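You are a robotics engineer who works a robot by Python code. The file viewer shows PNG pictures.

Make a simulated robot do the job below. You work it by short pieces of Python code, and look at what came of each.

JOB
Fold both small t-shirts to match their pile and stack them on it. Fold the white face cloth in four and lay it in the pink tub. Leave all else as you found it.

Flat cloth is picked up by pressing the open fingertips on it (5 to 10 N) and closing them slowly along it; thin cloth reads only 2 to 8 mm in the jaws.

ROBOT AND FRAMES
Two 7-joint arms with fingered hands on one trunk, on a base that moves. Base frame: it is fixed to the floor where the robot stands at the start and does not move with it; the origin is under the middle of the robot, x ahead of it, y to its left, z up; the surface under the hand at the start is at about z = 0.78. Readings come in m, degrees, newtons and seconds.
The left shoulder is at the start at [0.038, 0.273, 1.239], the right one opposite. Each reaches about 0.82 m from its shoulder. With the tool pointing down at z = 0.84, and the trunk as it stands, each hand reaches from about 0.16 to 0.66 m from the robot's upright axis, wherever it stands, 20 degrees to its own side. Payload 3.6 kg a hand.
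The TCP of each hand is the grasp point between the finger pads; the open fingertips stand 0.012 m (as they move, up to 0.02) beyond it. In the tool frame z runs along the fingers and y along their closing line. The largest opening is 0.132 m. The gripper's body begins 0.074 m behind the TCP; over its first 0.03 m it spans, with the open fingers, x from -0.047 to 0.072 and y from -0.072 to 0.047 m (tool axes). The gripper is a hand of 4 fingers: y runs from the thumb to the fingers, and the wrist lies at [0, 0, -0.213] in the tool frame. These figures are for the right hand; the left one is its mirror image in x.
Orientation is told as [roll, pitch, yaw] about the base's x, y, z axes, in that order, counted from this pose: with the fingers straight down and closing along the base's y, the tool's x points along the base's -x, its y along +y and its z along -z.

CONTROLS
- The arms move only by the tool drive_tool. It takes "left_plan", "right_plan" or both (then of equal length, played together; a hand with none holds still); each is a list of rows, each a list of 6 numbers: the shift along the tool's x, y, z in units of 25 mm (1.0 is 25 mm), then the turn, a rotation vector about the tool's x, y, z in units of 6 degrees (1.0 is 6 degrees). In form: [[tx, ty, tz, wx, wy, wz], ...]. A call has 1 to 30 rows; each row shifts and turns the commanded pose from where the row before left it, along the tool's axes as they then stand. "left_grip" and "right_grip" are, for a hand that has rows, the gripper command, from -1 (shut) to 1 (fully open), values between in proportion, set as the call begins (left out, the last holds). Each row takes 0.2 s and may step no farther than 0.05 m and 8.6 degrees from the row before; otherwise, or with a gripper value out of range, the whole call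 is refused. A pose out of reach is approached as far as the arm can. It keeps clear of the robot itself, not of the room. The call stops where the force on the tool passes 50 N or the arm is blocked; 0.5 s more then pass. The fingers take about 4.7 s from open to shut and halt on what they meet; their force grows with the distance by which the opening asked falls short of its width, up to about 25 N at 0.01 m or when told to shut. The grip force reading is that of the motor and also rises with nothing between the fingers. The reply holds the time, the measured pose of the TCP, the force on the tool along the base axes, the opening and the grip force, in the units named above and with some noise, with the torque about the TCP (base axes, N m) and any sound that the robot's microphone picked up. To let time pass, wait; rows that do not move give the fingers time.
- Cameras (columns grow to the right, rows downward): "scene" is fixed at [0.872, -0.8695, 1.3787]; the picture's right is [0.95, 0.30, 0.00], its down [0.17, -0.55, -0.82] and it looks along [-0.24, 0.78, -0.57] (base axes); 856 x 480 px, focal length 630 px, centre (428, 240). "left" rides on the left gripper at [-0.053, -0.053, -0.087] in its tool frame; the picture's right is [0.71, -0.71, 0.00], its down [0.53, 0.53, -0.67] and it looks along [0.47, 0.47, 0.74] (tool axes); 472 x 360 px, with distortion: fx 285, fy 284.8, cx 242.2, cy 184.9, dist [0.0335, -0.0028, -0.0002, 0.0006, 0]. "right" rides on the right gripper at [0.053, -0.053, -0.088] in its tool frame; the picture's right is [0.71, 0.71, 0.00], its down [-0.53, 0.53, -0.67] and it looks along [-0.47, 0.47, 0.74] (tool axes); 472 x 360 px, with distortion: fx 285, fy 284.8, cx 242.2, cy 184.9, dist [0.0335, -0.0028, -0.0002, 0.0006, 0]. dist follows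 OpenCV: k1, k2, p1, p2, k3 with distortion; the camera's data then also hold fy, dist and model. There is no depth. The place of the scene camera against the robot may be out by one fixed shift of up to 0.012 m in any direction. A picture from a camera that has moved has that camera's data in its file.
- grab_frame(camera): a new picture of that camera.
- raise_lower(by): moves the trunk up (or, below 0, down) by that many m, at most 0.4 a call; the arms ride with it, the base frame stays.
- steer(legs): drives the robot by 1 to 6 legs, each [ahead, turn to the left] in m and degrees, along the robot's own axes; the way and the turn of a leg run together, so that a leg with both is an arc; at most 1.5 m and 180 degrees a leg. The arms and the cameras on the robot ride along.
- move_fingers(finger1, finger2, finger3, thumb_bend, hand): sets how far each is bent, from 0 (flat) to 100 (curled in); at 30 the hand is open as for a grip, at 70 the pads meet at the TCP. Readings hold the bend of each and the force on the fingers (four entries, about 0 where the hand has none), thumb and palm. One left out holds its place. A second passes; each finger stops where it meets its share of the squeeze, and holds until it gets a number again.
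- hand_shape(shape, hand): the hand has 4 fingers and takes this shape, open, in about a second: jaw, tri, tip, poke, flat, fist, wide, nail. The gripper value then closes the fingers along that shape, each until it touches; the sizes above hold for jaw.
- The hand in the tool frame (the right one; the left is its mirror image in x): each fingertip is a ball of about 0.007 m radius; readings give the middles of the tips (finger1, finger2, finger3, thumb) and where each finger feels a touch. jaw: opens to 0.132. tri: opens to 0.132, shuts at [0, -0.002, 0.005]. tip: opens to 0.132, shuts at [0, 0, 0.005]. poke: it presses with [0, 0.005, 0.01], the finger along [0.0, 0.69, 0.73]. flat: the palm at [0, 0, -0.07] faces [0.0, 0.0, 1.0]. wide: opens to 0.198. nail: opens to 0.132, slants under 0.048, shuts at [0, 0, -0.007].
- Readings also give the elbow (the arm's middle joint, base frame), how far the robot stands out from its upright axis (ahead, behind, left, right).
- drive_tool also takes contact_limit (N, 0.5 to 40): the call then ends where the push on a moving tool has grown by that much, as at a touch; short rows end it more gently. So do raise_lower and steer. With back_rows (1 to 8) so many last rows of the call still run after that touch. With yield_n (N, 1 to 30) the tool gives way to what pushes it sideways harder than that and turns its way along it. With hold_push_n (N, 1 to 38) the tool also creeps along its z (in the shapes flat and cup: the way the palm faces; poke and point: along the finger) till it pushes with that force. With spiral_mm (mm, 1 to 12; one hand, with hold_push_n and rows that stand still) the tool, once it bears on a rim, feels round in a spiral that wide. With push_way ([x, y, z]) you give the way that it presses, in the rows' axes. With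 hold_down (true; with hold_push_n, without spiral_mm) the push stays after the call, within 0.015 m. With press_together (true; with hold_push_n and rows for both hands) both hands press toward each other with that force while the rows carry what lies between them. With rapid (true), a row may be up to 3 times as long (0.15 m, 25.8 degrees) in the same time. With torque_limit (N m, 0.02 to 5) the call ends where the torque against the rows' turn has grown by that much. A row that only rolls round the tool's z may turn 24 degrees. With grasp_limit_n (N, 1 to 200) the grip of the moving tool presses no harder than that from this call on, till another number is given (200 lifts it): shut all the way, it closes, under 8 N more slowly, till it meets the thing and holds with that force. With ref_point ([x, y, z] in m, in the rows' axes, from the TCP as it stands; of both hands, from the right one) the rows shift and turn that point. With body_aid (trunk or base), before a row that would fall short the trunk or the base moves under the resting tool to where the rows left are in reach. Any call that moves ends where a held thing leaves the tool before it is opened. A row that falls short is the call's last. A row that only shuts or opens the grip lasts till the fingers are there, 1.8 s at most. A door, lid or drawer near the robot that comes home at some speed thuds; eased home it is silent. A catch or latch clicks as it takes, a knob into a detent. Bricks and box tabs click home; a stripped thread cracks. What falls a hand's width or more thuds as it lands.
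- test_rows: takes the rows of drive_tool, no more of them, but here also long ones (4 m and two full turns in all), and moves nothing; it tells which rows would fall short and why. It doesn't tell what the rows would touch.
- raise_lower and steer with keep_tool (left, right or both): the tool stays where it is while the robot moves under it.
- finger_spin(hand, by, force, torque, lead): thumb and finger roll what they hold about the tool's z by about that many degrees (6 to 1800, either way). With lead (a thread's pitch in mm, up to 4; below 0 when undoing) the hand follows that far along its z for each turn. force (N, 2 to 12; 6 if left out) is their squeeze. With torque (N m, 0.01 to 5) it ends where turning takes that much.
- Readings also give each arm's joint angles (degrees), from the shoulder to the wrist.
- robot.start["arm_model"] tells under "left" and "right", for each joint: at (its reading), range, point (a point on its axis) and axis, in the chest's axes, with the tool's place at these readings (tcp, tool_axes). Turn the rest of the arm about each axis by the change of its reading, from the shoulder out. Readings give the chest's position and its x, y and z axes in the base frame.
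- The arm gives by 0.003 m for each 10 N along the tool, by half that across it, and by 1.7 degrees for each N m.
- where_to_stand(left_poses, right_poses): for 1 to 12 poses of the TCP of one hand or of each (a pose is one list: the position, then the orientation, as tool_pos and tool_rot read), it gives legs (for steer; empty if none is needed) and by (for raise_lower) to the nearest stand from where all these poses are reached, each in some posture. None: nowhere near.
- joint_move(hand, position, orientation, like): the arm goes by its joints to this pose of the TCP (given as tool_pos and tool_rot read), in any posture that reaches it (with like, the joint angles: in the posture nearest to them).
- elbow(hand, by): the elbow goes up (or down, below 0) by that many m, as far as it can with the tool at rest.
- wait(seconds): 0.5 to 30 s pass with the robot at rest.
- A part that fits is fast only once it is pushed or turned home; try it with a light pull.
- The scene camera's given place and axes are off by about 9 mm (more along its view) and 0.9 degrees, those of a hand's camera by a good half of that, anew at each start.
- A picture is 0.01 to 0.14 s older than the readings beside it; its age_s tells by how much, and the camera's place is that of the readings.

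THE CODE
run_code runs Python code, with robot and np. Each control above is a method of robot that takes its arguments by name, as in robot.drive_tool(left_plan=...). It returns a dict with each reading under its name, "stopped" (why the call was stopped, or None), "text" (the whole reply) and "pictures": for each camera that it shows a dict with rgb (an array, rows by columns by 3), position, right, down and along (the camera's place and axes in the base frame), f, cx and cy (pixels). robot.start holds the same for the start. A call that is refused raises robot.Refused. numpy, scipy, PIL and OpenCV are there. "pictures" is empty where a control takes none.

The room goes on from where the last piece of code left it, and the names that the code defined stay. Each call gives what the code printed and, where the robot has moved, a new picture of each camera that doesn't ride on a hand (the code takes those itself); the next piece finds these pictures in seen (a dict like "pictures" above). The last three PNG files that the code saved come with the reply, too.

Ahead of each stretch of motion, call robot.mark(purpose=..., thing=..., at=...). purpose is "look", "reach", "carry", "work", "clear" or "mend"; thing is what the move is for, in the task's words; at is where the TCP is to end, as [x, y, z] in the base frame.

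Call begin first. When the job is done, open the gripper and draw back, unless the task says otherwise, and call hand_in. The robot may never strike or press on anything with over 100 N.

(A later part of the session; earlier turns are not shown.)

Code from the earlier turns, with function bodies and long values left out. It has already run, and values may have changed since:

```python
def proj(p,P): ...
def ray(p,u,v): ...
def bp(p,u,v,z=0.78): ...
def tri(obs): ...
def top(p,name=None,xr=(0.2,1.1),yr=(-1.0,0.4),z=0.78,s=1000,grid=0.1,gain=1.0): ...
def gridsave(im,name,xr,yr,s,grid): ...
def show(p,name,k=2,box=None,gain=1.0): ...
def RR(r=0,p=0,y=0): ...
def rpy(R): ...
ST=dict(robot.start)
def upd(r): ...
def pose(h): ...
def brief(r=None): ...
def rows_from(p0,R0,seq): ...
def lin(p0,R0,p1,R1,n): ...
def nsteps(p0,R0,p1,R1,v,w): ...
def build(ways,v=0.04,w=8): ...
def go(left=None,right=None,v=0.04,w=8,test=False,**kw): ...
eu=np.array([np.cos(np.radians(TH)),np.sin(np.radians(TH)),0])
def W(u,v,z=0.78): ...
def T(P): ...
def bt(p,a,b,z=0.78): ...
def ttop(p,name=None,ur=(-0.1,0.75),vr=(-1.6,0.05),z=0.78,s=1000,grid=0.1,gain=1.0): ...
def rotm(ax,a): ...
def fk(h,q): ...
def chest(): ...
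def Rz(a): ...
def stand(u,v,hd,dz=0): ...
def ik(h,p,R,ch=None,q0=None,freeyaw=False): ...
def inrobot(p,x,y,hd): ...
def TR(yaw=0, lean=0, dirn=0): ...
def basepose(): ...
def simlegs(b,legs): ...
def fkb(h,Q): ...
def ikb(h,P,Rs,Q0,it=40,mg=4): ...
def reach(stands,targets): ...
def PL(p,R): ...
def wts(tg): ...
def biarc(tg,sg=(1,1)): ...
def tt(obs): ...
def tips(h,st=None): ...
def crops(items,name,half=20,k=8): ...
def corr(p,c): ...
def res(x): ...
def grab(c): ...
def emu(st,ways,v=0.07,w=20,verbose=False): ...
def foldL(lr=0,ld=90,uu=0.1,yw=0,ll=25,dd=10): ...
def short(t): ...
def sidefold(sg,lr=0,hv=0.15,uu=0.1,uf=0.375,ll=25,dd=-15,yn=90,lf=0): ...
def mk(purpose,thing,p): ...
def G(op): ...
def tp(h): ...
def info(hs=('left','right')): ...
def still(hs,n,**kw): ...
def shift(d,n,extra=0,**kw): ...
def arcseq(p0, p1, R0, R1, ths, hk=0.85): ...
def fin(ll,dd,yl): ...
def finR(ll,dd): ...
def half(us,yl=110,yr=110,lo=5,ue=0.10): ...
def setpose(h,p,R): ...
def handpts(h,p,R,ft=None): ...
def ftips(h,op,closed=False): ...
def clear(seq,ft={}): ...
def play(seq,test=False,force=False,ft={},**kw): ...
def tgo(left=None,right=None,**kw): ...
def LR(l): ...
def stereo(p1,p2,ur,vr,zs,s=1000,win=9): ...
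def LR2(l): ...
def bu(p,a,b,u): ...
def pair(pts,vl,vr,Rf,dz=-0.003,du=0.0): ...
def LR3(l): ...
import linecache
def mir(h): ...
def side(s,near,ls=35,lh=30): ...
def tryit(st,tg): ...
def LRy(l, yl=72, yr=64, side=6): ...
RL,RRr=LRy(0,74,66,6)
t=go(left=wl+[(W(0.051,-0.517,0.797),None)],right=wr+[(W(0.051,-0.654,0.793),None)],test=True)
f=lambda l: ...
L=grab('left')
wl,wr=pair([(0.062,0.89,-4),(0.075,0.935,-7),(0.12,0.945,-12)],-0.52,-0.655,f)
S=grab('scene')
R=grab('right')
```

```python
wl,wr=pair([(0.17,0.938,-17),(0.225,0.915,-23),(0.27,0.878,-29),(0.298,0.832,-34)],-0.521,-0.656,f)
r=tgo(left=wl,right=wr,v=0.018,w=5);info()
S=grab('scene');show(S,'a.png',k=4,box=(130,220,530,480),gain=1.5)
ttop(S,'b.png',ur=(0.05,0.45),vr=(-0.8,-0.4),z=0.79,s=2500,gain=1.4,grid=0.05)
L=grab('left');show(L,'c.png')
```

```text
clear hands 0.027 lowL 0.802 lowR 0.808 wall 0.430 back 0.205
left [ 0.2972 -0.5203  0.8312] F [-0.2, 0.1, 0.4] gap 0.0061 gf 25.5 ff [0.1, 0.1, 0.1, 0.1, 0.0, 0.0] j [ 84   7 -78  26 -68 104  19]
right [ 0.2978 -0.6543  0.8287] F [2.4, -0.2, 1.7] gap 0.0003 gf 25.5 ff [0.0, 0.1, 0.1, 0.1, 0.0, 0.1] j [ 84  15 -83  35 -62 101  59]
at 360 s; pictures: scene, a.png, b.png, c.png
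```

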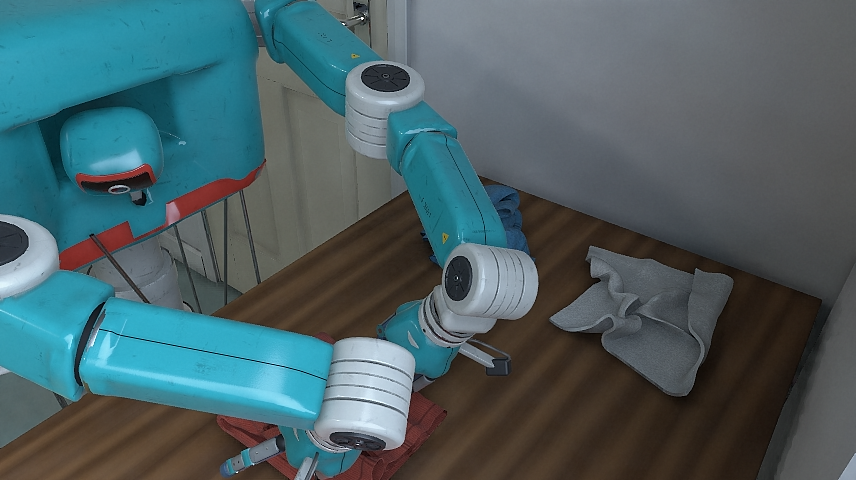

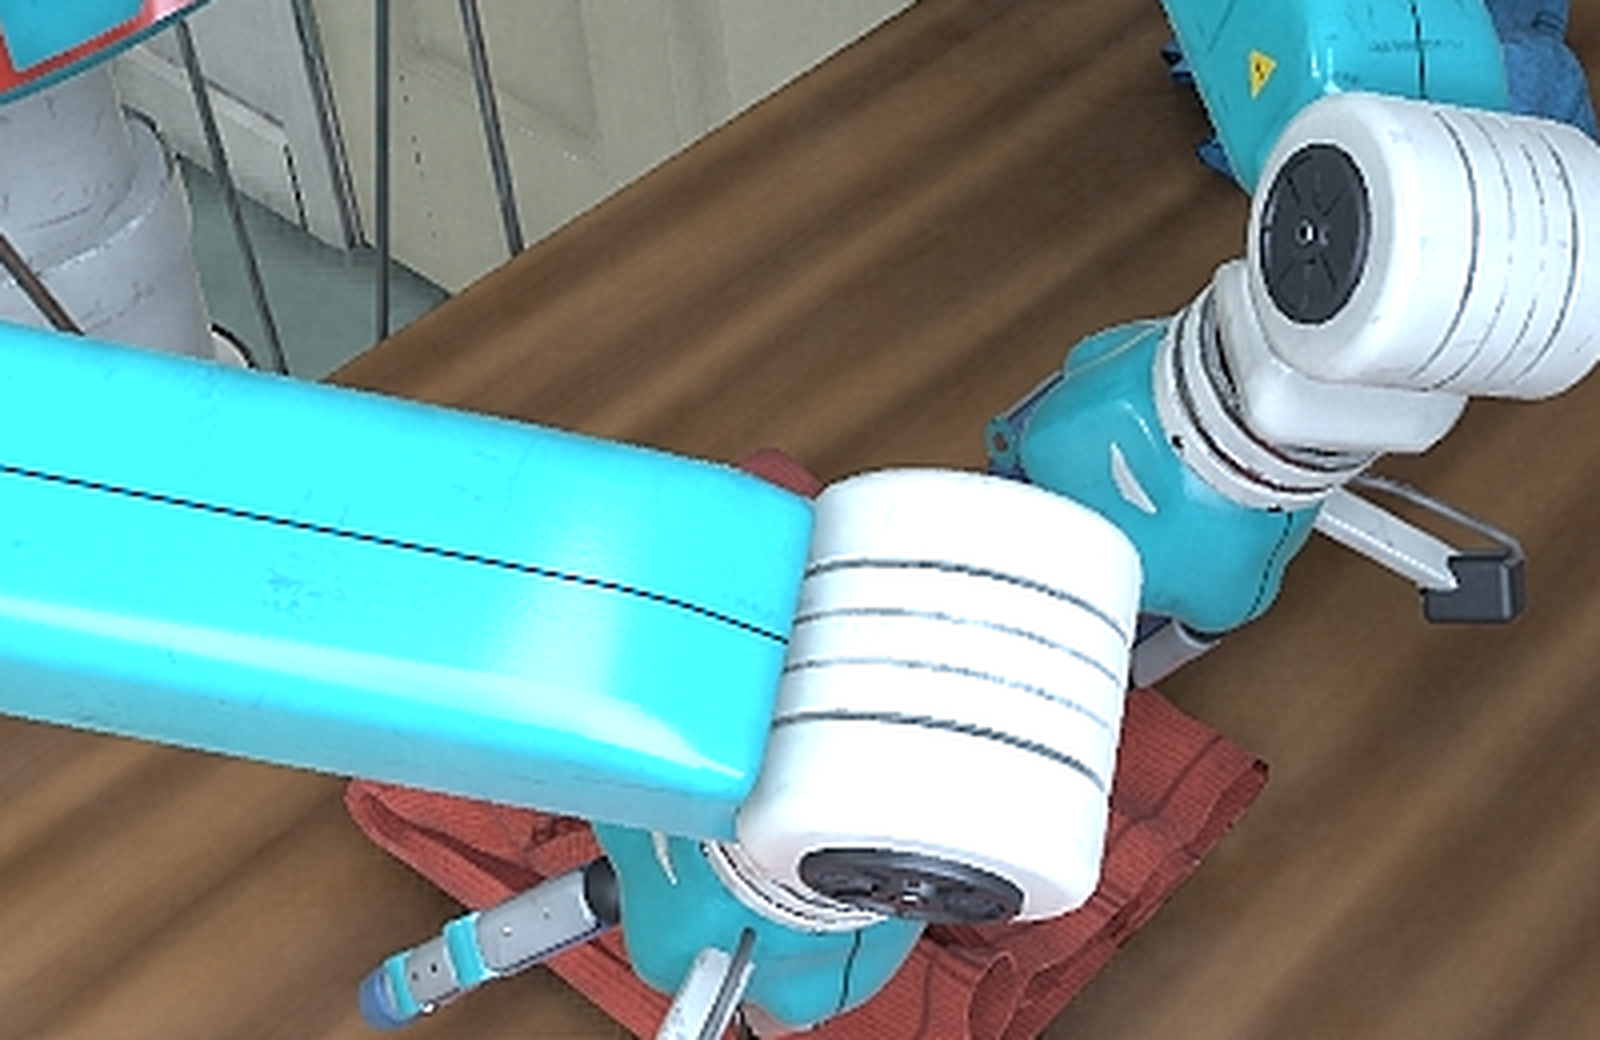

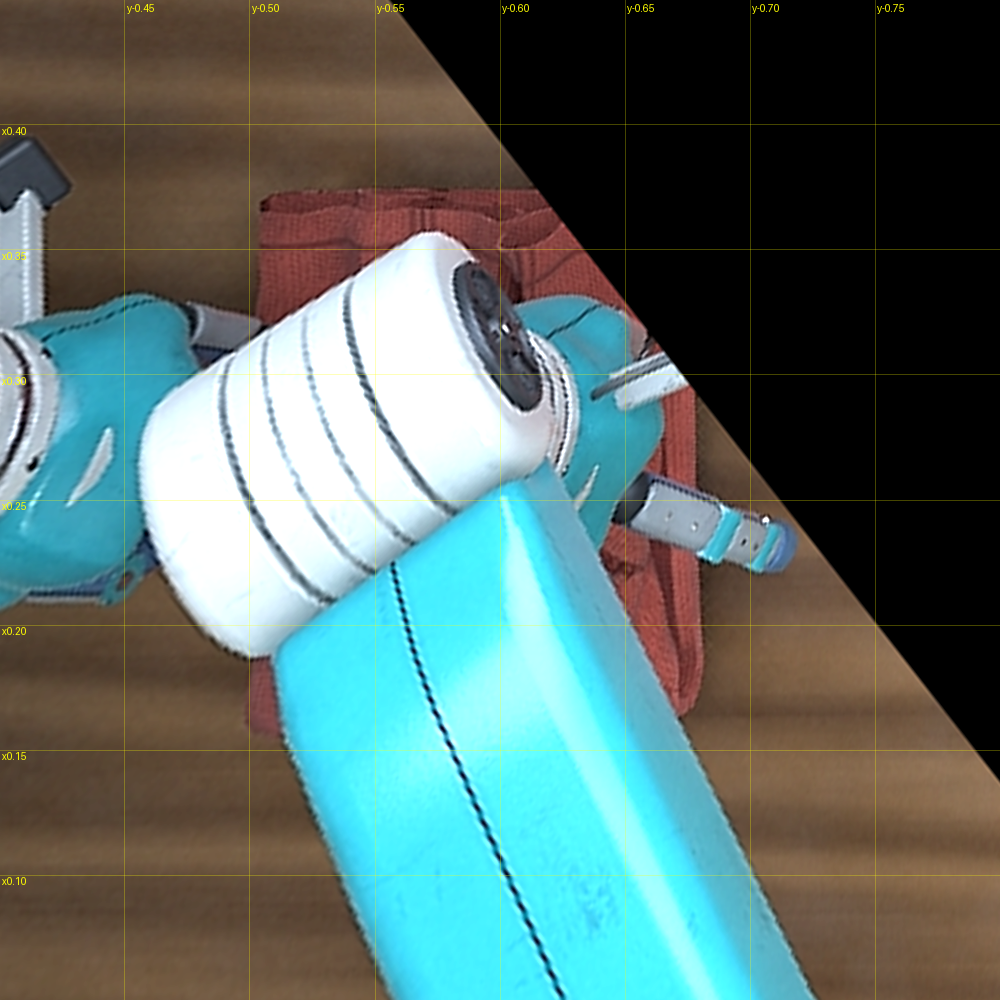

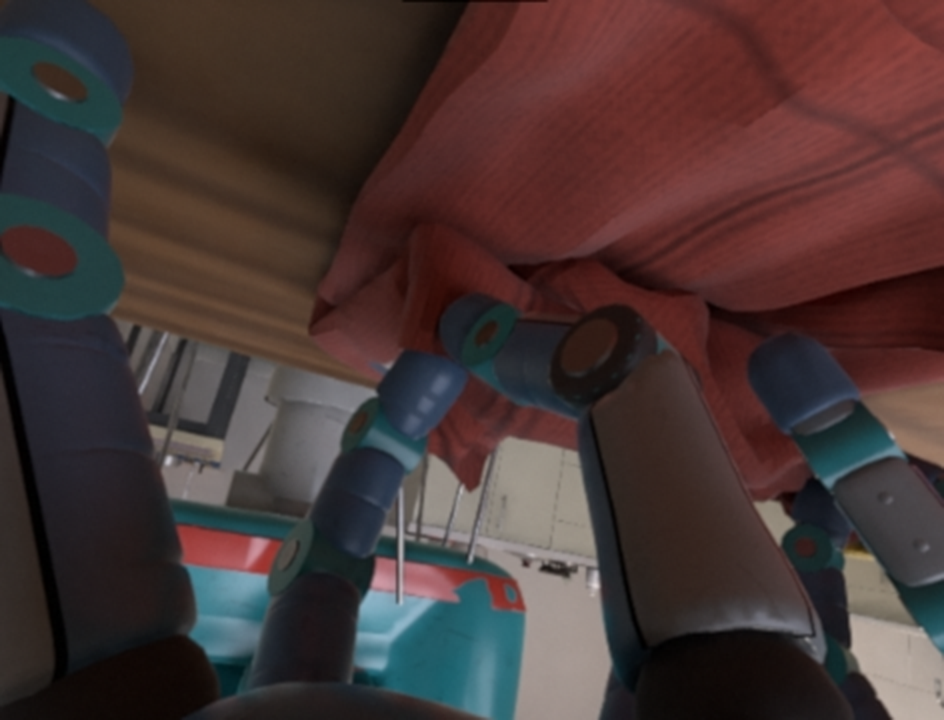

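```python
mk('clear','red t-shirt',W(0.33,-0.52,0.88))
r=still(['left','right'],4,left_grip=G(0.03),right_grip=G(0.03))
wl,wr=pair([(0.32,0.84,-26),(0.345,0.87,-12),(0.335,0.885,0)],-0.518,-0.66,f)
r=tgo(left=wl,right=wr,v=0.014,w=5,left_grip=G(0.045),right_grip=G(0.045));info()
S=grab('scene');show(S,'a.png',k=4,box=(130,220,530,480),gain=1.5)
L=grab('left');R=grab('right');show(L,'b.png');show(R,'c.png')
```

```text
clear hands 0.015 lowL 0.809 lowR 0.806 wall 0.417 back 0.206
left [ 0.3356 -0.5176  0.8853] F [-0.1, 0.5, 0.6] gap 0.0451 gf 0.0 ff [0.0, 0.1, 0.0, 0.0, 0.1, 0.0] j [ 90  31 -80  76 -84  78  46]
right [ 0.335  -0.6603  0.8822] F [-0.1, 0.3, 0.2] gap 0.0442 gf 0.1 ff [0.0, 0.0, 0.0, 0.1, 0.1, 0.0] j [ 92  36 -86  80 -80  74  84]
at 364 s; pictures: scene, a.png, b.png, c.png
```

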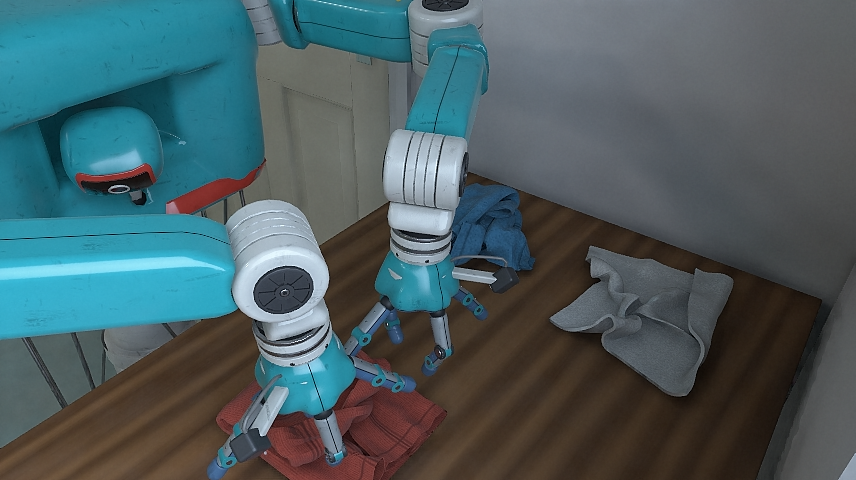

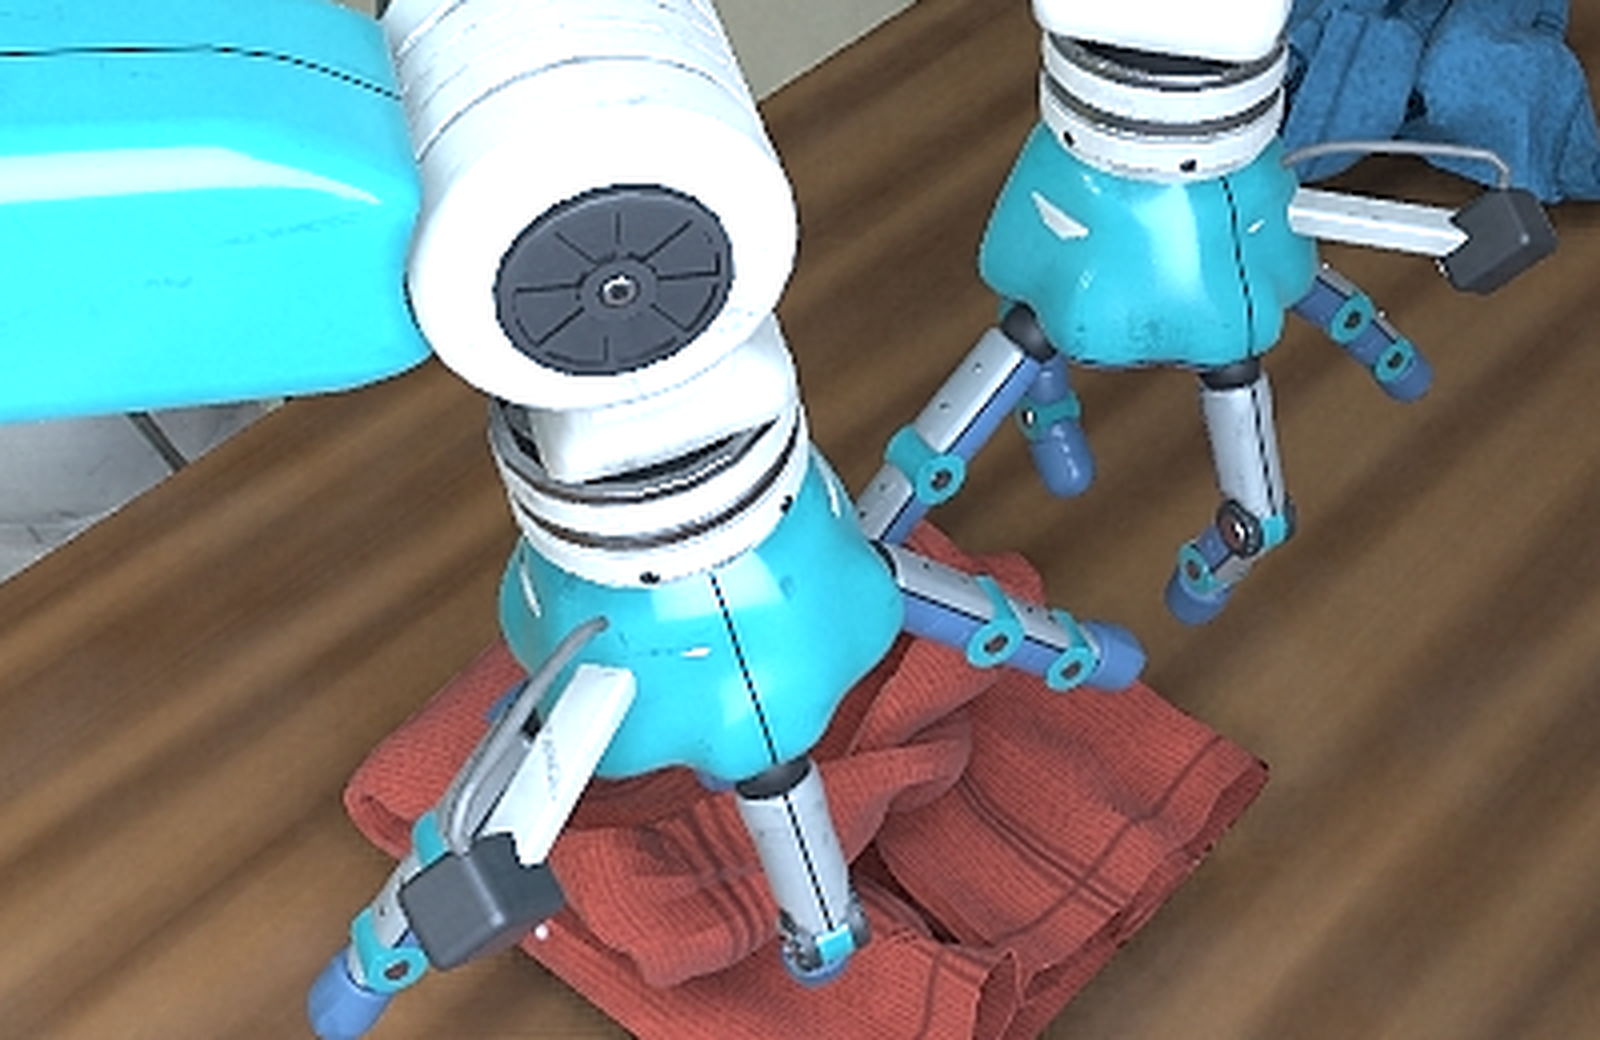

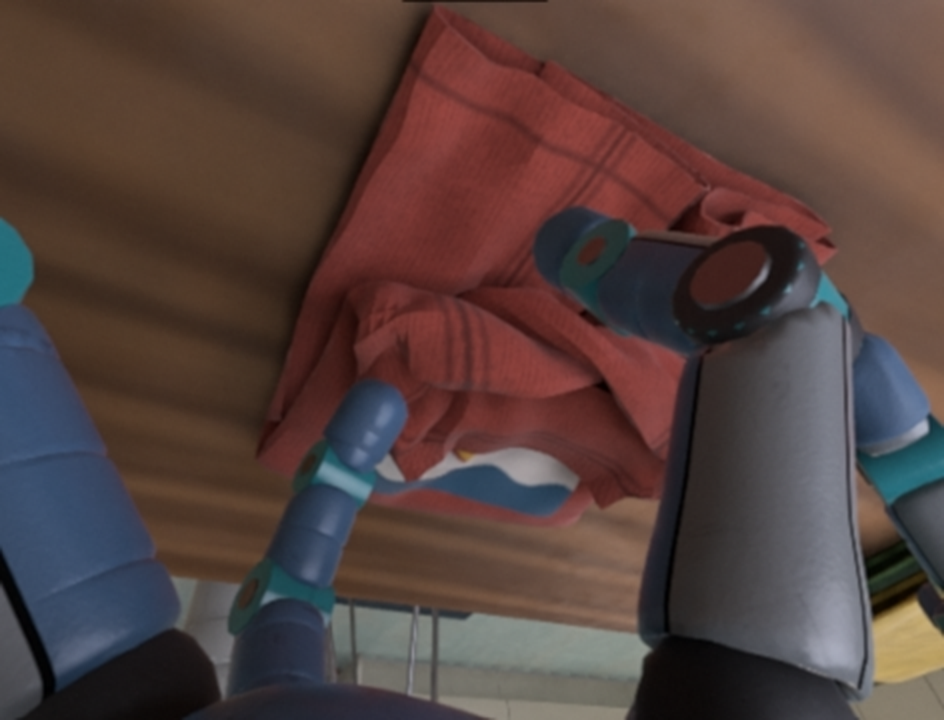

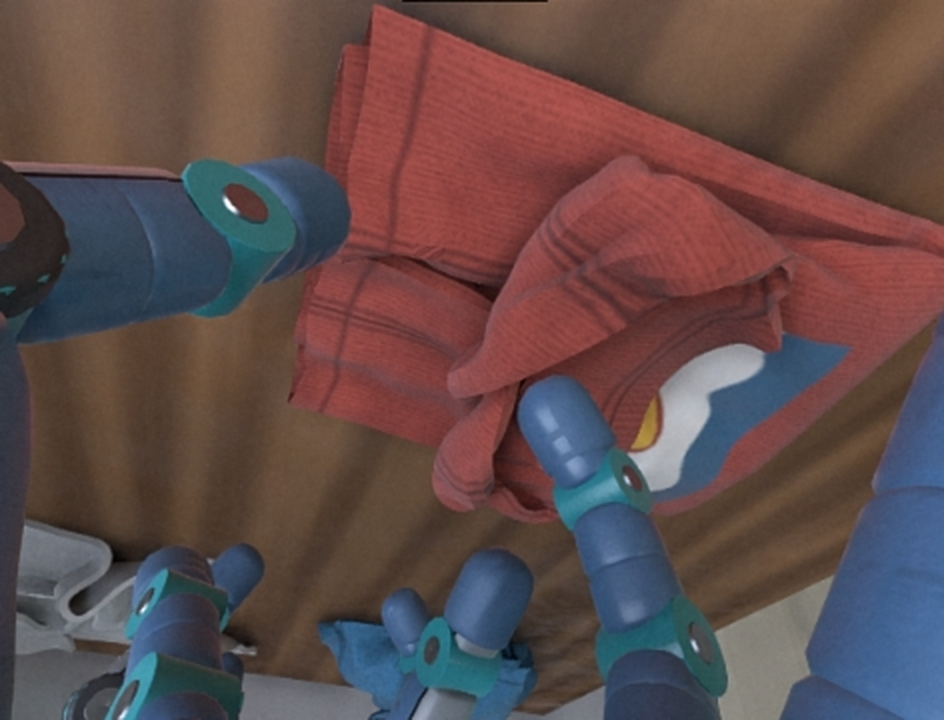

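```python
ttop(L,'a.png',ur=(0.1,0.42),vr=(-0.73,-0.45),z=0.81,s=3200,gain=1.5,grid=0.025)
ttop(R,'b.png',ur=(0.1,0.42),vr=(-0.73,-0.45),z=0.81,s=3200,gain=1.3,grid=0.025)
print('right neck point',tt([(L,602/2,505/2),(R,778/2,345/2)]))
print('sun',tt([(L,462/2,456/2),(R,648/2,428/2)]))
print('hem L',tt([(L,440/2,8/2),(R,292/2,402/2)]),'hem R',tt([(L,833/2,250/2),(R,375/2,8/2)]))
```

```text
right neck point (array([ 0.236, -0.648,  0.83 ]), [[np.float64(0.3), np.float64(-1.0)], [np.float64(1.2), np.float64(1.3)]])
sun (array([ 0.23 , -0.58 ,  0.814]), [[np.float64(1.5), np.float64(-4.0)], [np.float64(3.1), np.float64(3.9)]])
hem L (array([ 0.369, -0.501,  0.783]), [[np.float64(-0.7), np.float64(1.1)], [np.float64(-0.7), np.float64(-0.3)]]) hem R (array([ 0.367, -0.674,  0.786]), [[np.float64(-0.5), np.float64(0.3)], [np.float64(-0.7), np.float64(-0.5)]])
at 364 s; pictures: a.png, b.png
```

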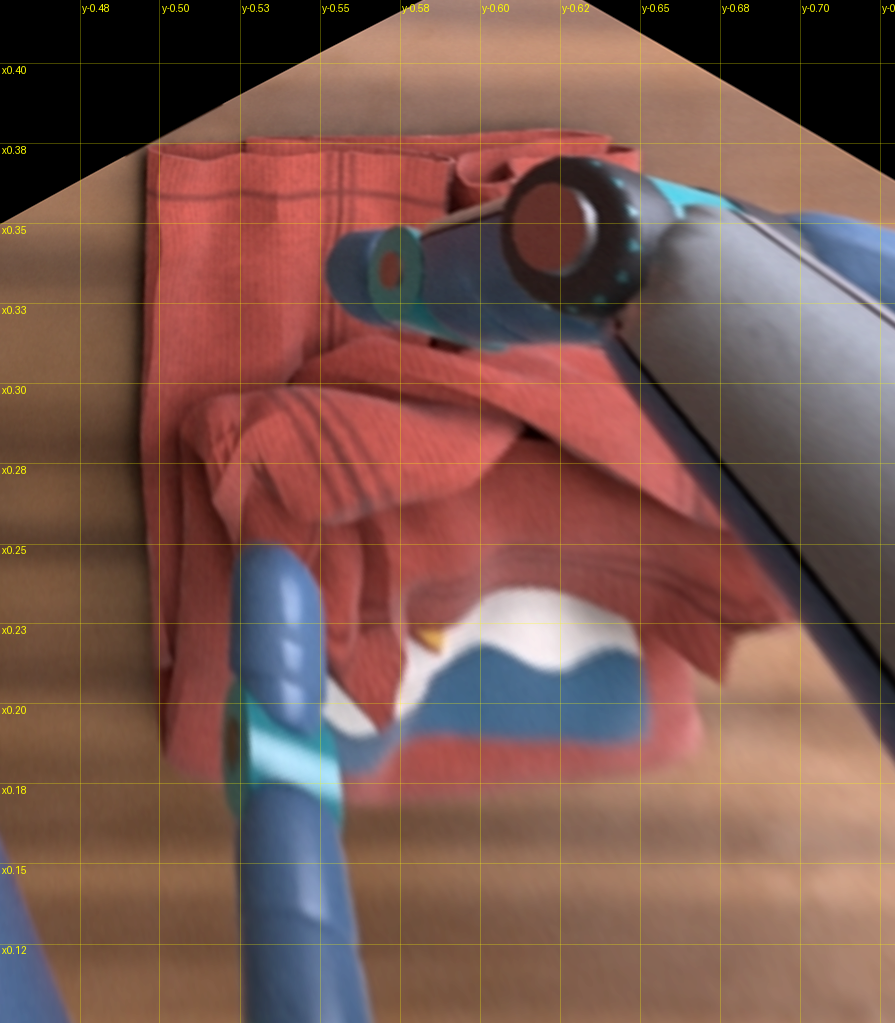

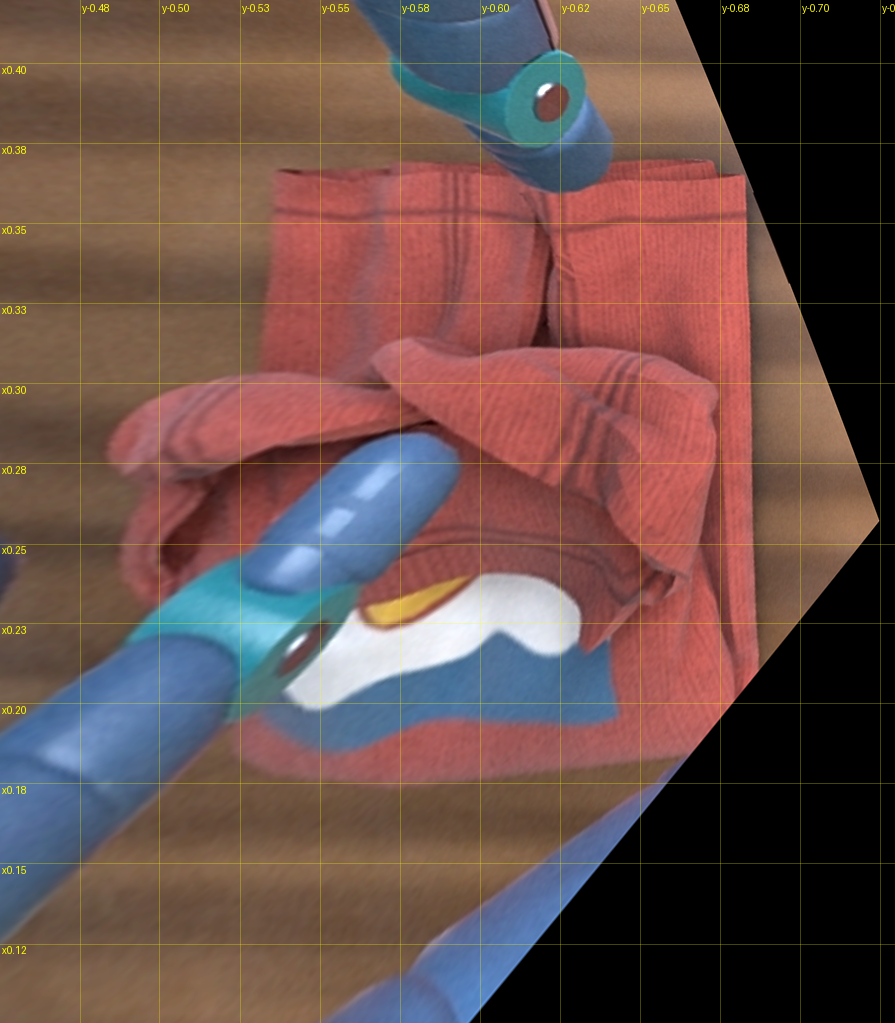

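```python
mk('mend','red t-shirt',W(0.39,-0.535,0.832))
wl,wr=pair([(0.25,0.885,18),(0.228,0.858,25),(0.228,0.839,25)],-0.534,-0.664,f)
sl,sr=pair([(0.29,0.839,25),(0.335,0.837,25)],-0.534,-0.664,f)
r=tgo(left=wl,right=wr,v=[0.025,0.015,0.01],w=6)
L=grab('left');show(L,'a.png',k=1.5)
r=tgo(left=sl,right=sr,v=0.011);info()
L=grab('left');R=grab('right');show(L,'b.png');show(R,'c.png')
```

```text
clear hands 0.010 lowL 0.814 lowR 0.812 wall 0.418 back 0.267
clear hands 0.010 lowL 0.812 lowR 0.810 wall 0.433 back 0.307
left [ 0.335  -0.5335  0.8371] F [0.1, 0.6, 0.2] gap 0.0451 gf 0.1 ff [0.0, 0.1, 0.0, 0.0, 0.0, 0.1] j [  89   32  -91   96 -117   64   76]
right [ 0.3351 -0.6644  0.8346] F [-1.2, 1.1, -1.0] gap 0.0442 gf 0.0 ff [0.0, 0.0, 0.0, 0.0, 0.1, 0.0] j [  91   40  -97  102 -117   58  116]
at 370 s; pictures: scene, a.png, b.png, c.png
```

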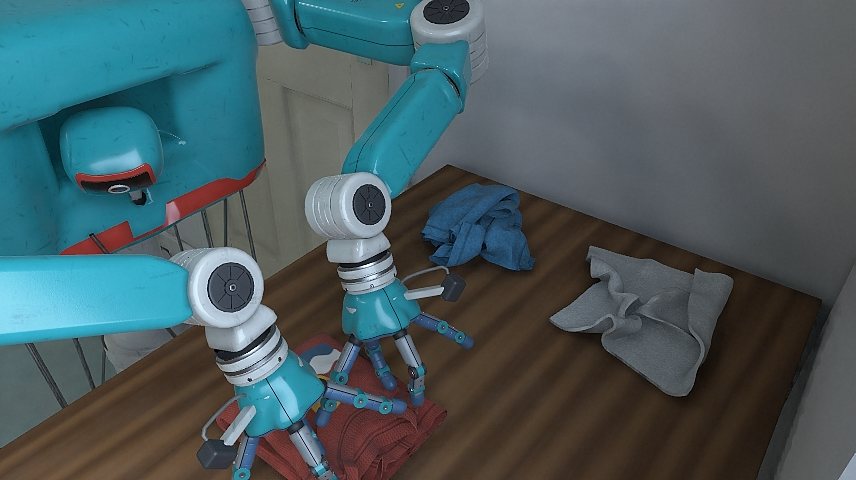

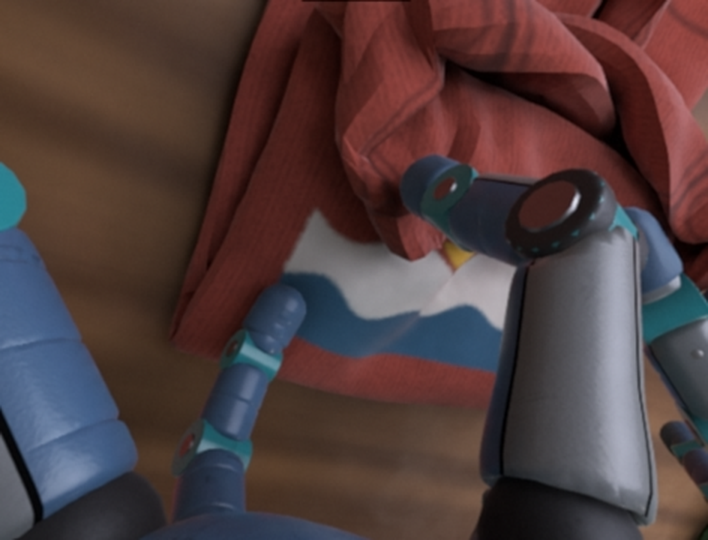

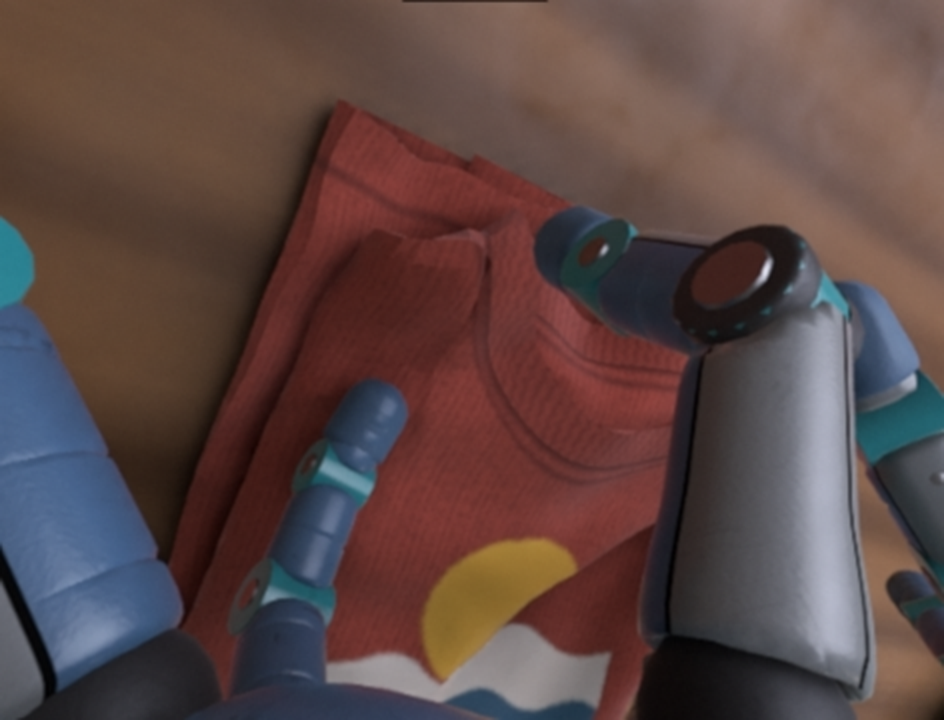

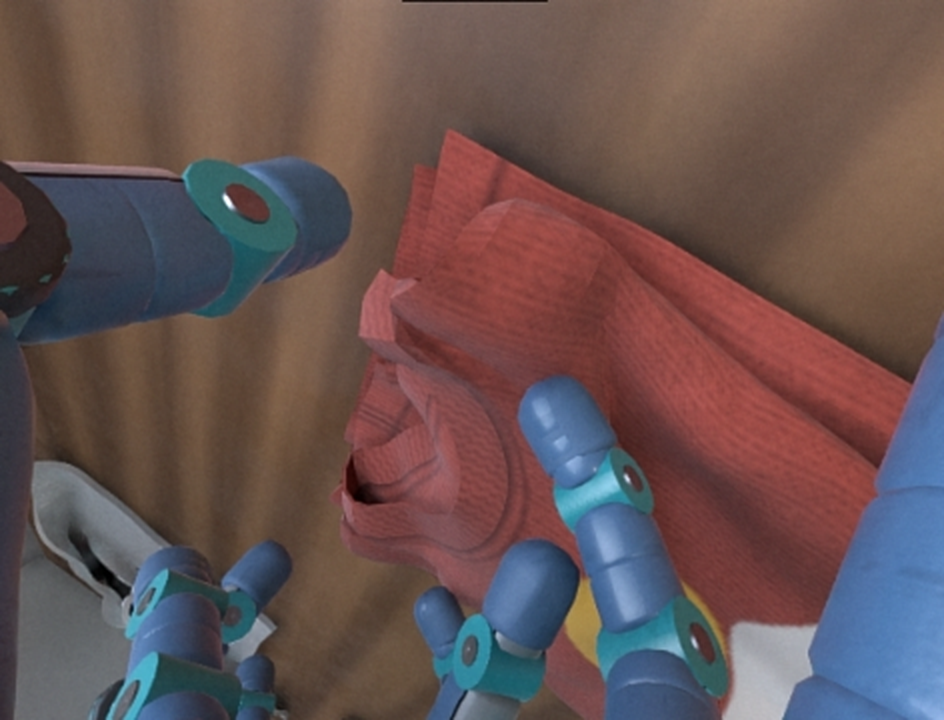

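```python
ttop(L,'a.png',ur=(0.15,0.42),vr=(-0.73,-0.45),z=0.803,s=3200,gain=1.5,grid=0.025)
ttop(R,'b.png',ur=(0.15,0.42),vr=(-0.73,-0.45),z=0.803,s=3200,gain=1.3,grid=0.025)
S=grab('scene');show(S,'c.png',k=5,box=(190,300,470,480),gain=1.5)
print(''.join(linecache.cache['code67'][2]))
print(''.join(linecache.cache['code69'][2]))
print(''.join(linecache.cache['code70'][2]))
```

```text
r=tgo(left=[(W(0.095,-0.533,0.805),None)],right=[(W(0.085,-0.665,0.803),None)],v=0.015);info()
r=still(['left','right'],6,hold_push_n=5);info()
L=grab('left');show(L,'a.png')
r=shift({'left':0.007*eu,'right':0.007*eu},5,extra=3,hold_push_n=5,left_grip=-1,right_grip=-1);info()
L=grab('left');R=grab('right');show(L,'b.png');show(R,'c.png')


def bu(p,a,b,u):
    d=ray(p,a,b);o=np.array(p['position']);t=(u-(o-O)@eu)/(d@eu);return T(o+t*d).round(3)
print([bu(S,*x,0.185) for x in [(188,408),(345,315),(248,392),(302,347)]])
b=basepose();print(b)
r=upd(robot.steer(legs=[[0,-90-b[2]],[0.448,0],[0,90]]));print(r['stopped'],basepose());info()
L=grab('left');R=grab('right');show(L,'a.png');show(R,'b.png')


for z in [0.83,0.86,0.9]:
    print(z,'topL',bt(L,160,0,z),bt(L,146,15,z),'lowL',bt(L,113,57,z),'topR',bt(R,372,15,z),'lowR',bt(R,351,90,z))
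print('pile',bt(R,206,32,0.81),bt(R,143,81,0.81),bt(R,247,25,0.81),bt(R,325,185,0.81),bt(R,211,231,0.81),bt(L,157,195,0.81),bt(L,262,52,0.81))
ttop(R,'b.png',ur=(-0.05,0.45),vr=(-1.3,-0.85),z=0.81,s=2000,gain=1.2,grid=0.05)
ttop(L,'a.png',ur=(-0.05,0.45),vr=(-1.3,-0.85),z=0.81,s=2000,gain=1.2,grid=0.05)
at 370 s; pictures: a.png, b.png, c.png
```

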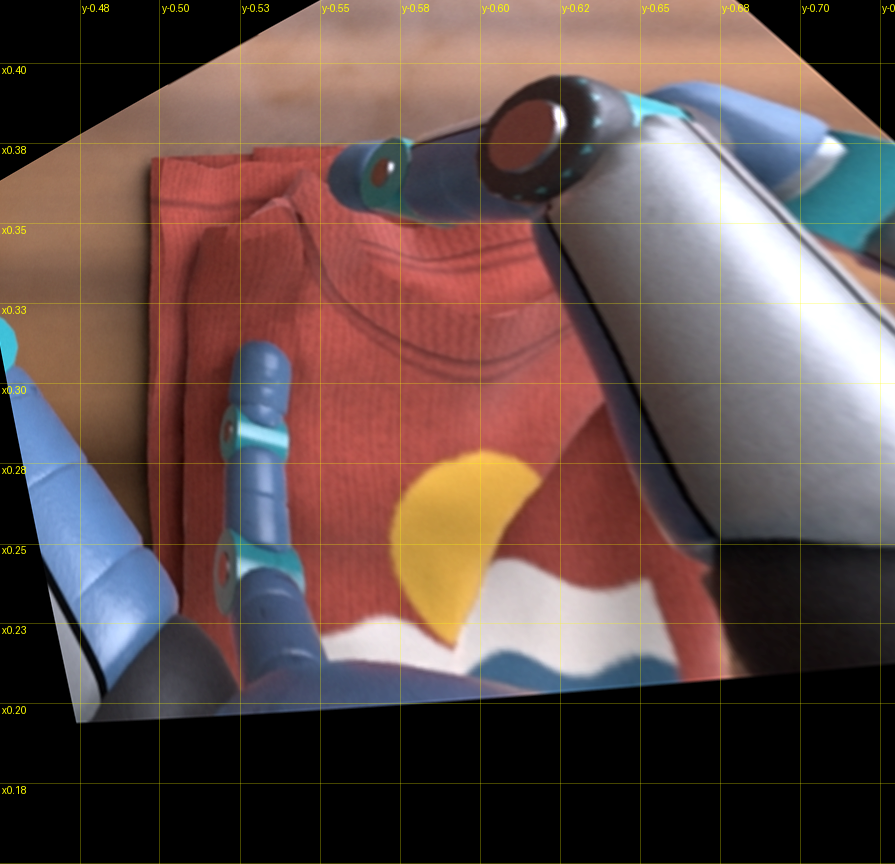

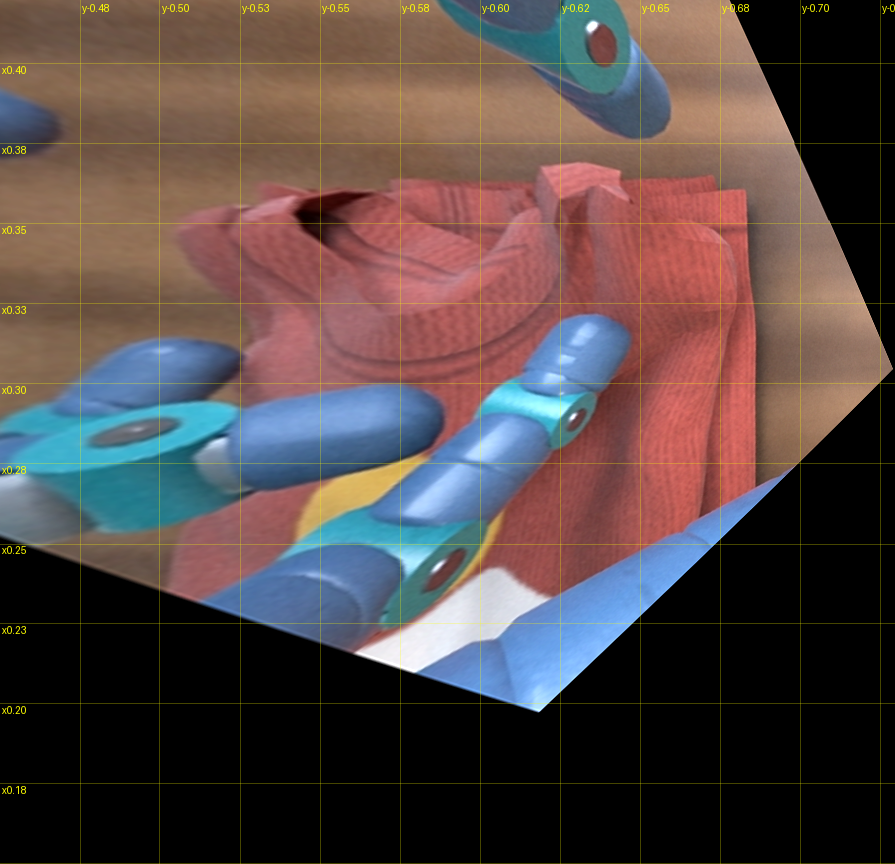

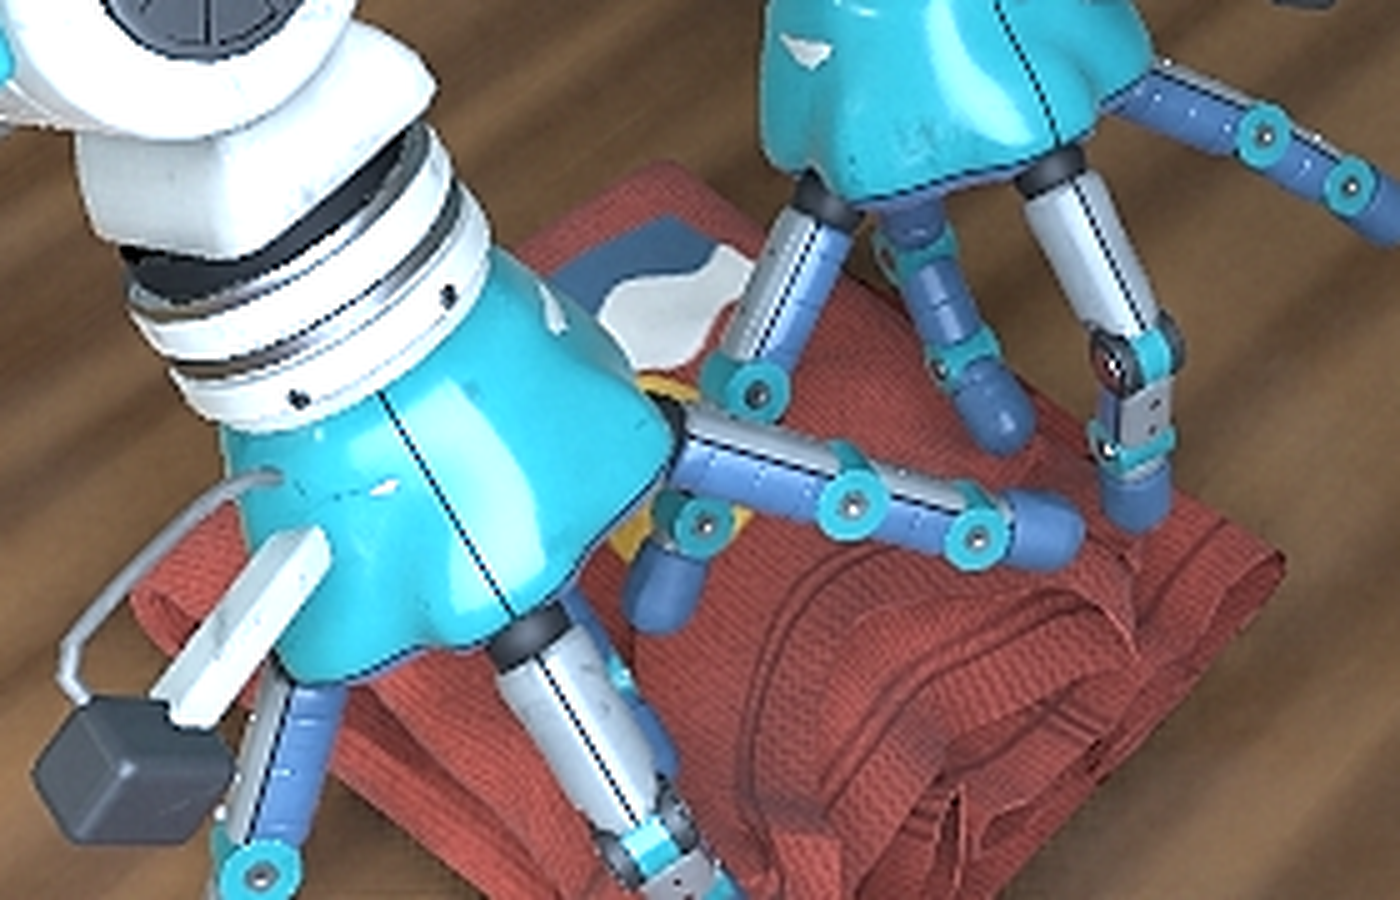

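```python
f=lambda l:LRy(l,73,64,6)
RL,RRr=f(0)
ftt={h:ftips(h,0.055) for h in ['left','right']}
wl=[(W(0.327,-0.528,0.85),f(10)[0]),(W(0.323,-0.527,0.84),RL),(W(0.323,-0.527,0.81),RL)]
wr=[(W(0.327,-0.66,0.848),f(10)[1]),(W(0.324,-0.654,0.838),RRr),(W(0.324,-0.654,0.807),RRr)]
print(ST['robot stands out'] if 'robot stands out' in ST else [k for k in ST.keys()])
t=go(left=wl,right=wr,test=True,ft=ftt)
```

```text
['stopped', 'text', 'time', 'left_tool_pos', 'left_tool_rot', 'left_contact_force', 'left_wrist_torque', 'left_finger_gap', 'left_grip_force', 'left_shape', 'left_bend', 'left_finger forces', 'left_fingertips', 'left_joint angles', 'left_elbow', 'right_tool_pos', 'right_tool_rot', 'right_contact_force', 'right_wrist_torque', 'right_finger_gap', 'right_grip_force', 'right_shape', 'right_bend', 'right_finger forces', 'right_fingertips', 'right_joint angles', 'right_elbow', 'trunk travel left (down, up)', 'robot x, y, heading', 'stands out', 'chest position', 'chest axes', 'pictures', 'arm_model', "left joints allow a turn about the tool's z of", "right joints allow a turn about the tool's z of", 'left_mean force', 'right_mean force', 'cut short', 'stopped in row 3 (right hand)', 'right_still pressing with', 'left_touch', 'right_touch']
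clear hands 0.007 lowL 0.796 lowR 0.793 wall 0.429 back 0.270
every row is in reach
left fingertips at the last pose, as now bent (base frame): [[0.755, -0.323, 0.809], [0.674, -0.383, 0.804], [0.639, -0.475, 0.829], [0.72, -0.418, 0.806]]
right fingertips at the last pose, as now bent (base frame): [[0.583, -0.586, 0.808], [0.634, -0.497, 0.803], [0.72, -0.456, 0.822], [0.674, -0.539, 0.801]]
at 370 s; pictures: scene
```

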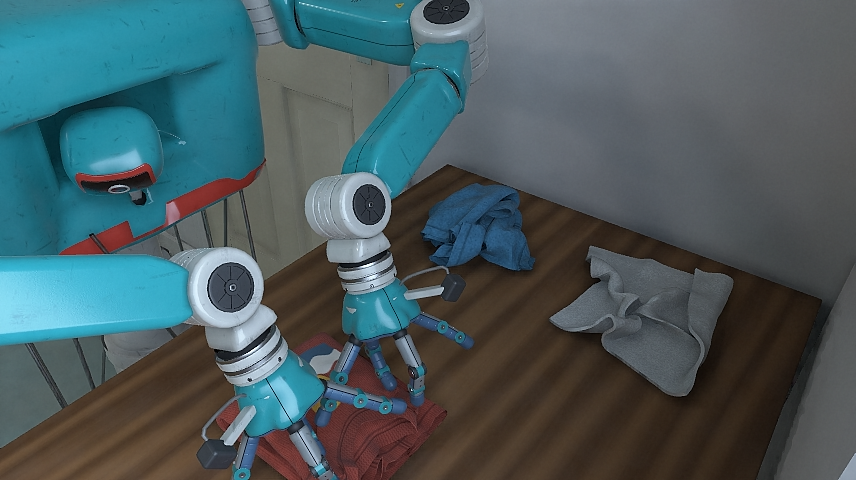

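```python
mk('reach','red t-shirt',W(0.323,-0.527,0.805))
wr=[(W(0.327,-0.661,0.848),f(10)[1]),(W(0.323,-0.655,0.838),RRr),(W(0.323,-0.655,0.807),RRr)]
r=tgo(left=wl,right=wr,v=[0.012,0.012,0.012],w=6,left_grip=G(0.055),right_grip=G(0.055),ft=ftt)
r=still(['left','right'],7,hold_push_n=8);info()
R=grab('right');show(R,'a.png',k=1.5)
r=shift({'left':-0.012*eu,'right':-0.012*eu},9,extra=4,hold_push_n=8,left_grip=-1,right_grip=-1);info()
mk('carry','red t-shirt',W(0.24,-0.97,0.84))
wl,wr=pair([(0.305,0.85,0)],-0.526,-0.656,f)
r=tgo(left=wl,right=wr,v=0.012,w=5);info()
L=grab('left');R=grab('right');show(L,'b.png');show(R,'c.png')
```

```text
clear hands 0.008 lowL 0.796 lowR 0.793 wall 0.429 back 0.270
left [ 0.3231 -0.5289  0.8004] F [-0.7, 1.0, 6.5] gap 0.056 gf 0.1 ff [0.0, 0.0, 0.1, 0.0, 0.0, 0.0] j [ 84  26 -86  74 -88  69  47]
right [ 0.3228 -0.6533  0.7954] F [-1.0, -0.7, 7.3] gap 0.0554 gf 0.1 ff [0.1, 0.0, 0.0, 0.1, 0.1, 0.1] j [ 86  32 -92  78 -85  64  87]
left [ 0.3119 -0.5284  0.7977] F [0.0, 1.4, 7.1] gap 0.0122 gf 25.0 ff [0.0, 0.1, 0.0, 0.1, 0.1, 0.0] j [ 84  27 -86  78 -90  68  50]
right [ 0.3114 -0.6524  0.7929] F [0.3, 0.8, 4.6] gap 0.0134 gf 24.7 ff [0.1, 0.1, 0.0, 0.0, 0.0, 0.0] j [ 86  33 -92  82 -86  64  90]
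clear hands 0.015 lowL 0.786 lowR 0.783 wall 0.436 back 0.282
left [ 0.3045 -0.5265  0.8478] F [0.1, 0.2, 0.3] gap 0.0122 gf 24.8 ff [0.1, 0.1, 0.0, 0.0, 0.0, 0.1] j [ 88  31 -84  83 -87  73  52]
right [ 0.3042 -0.6568  0.8442] F [0.4, 0.4, -0.2] gap 0.0134 gf 25.2 ff [0.0, 0.0, 0.1, 0.0, 0.0, 0.0] j [ 90  37 -90  87 -83  68  92]
at 378 s; pictures: scene, a.png, b.png, c.png
```

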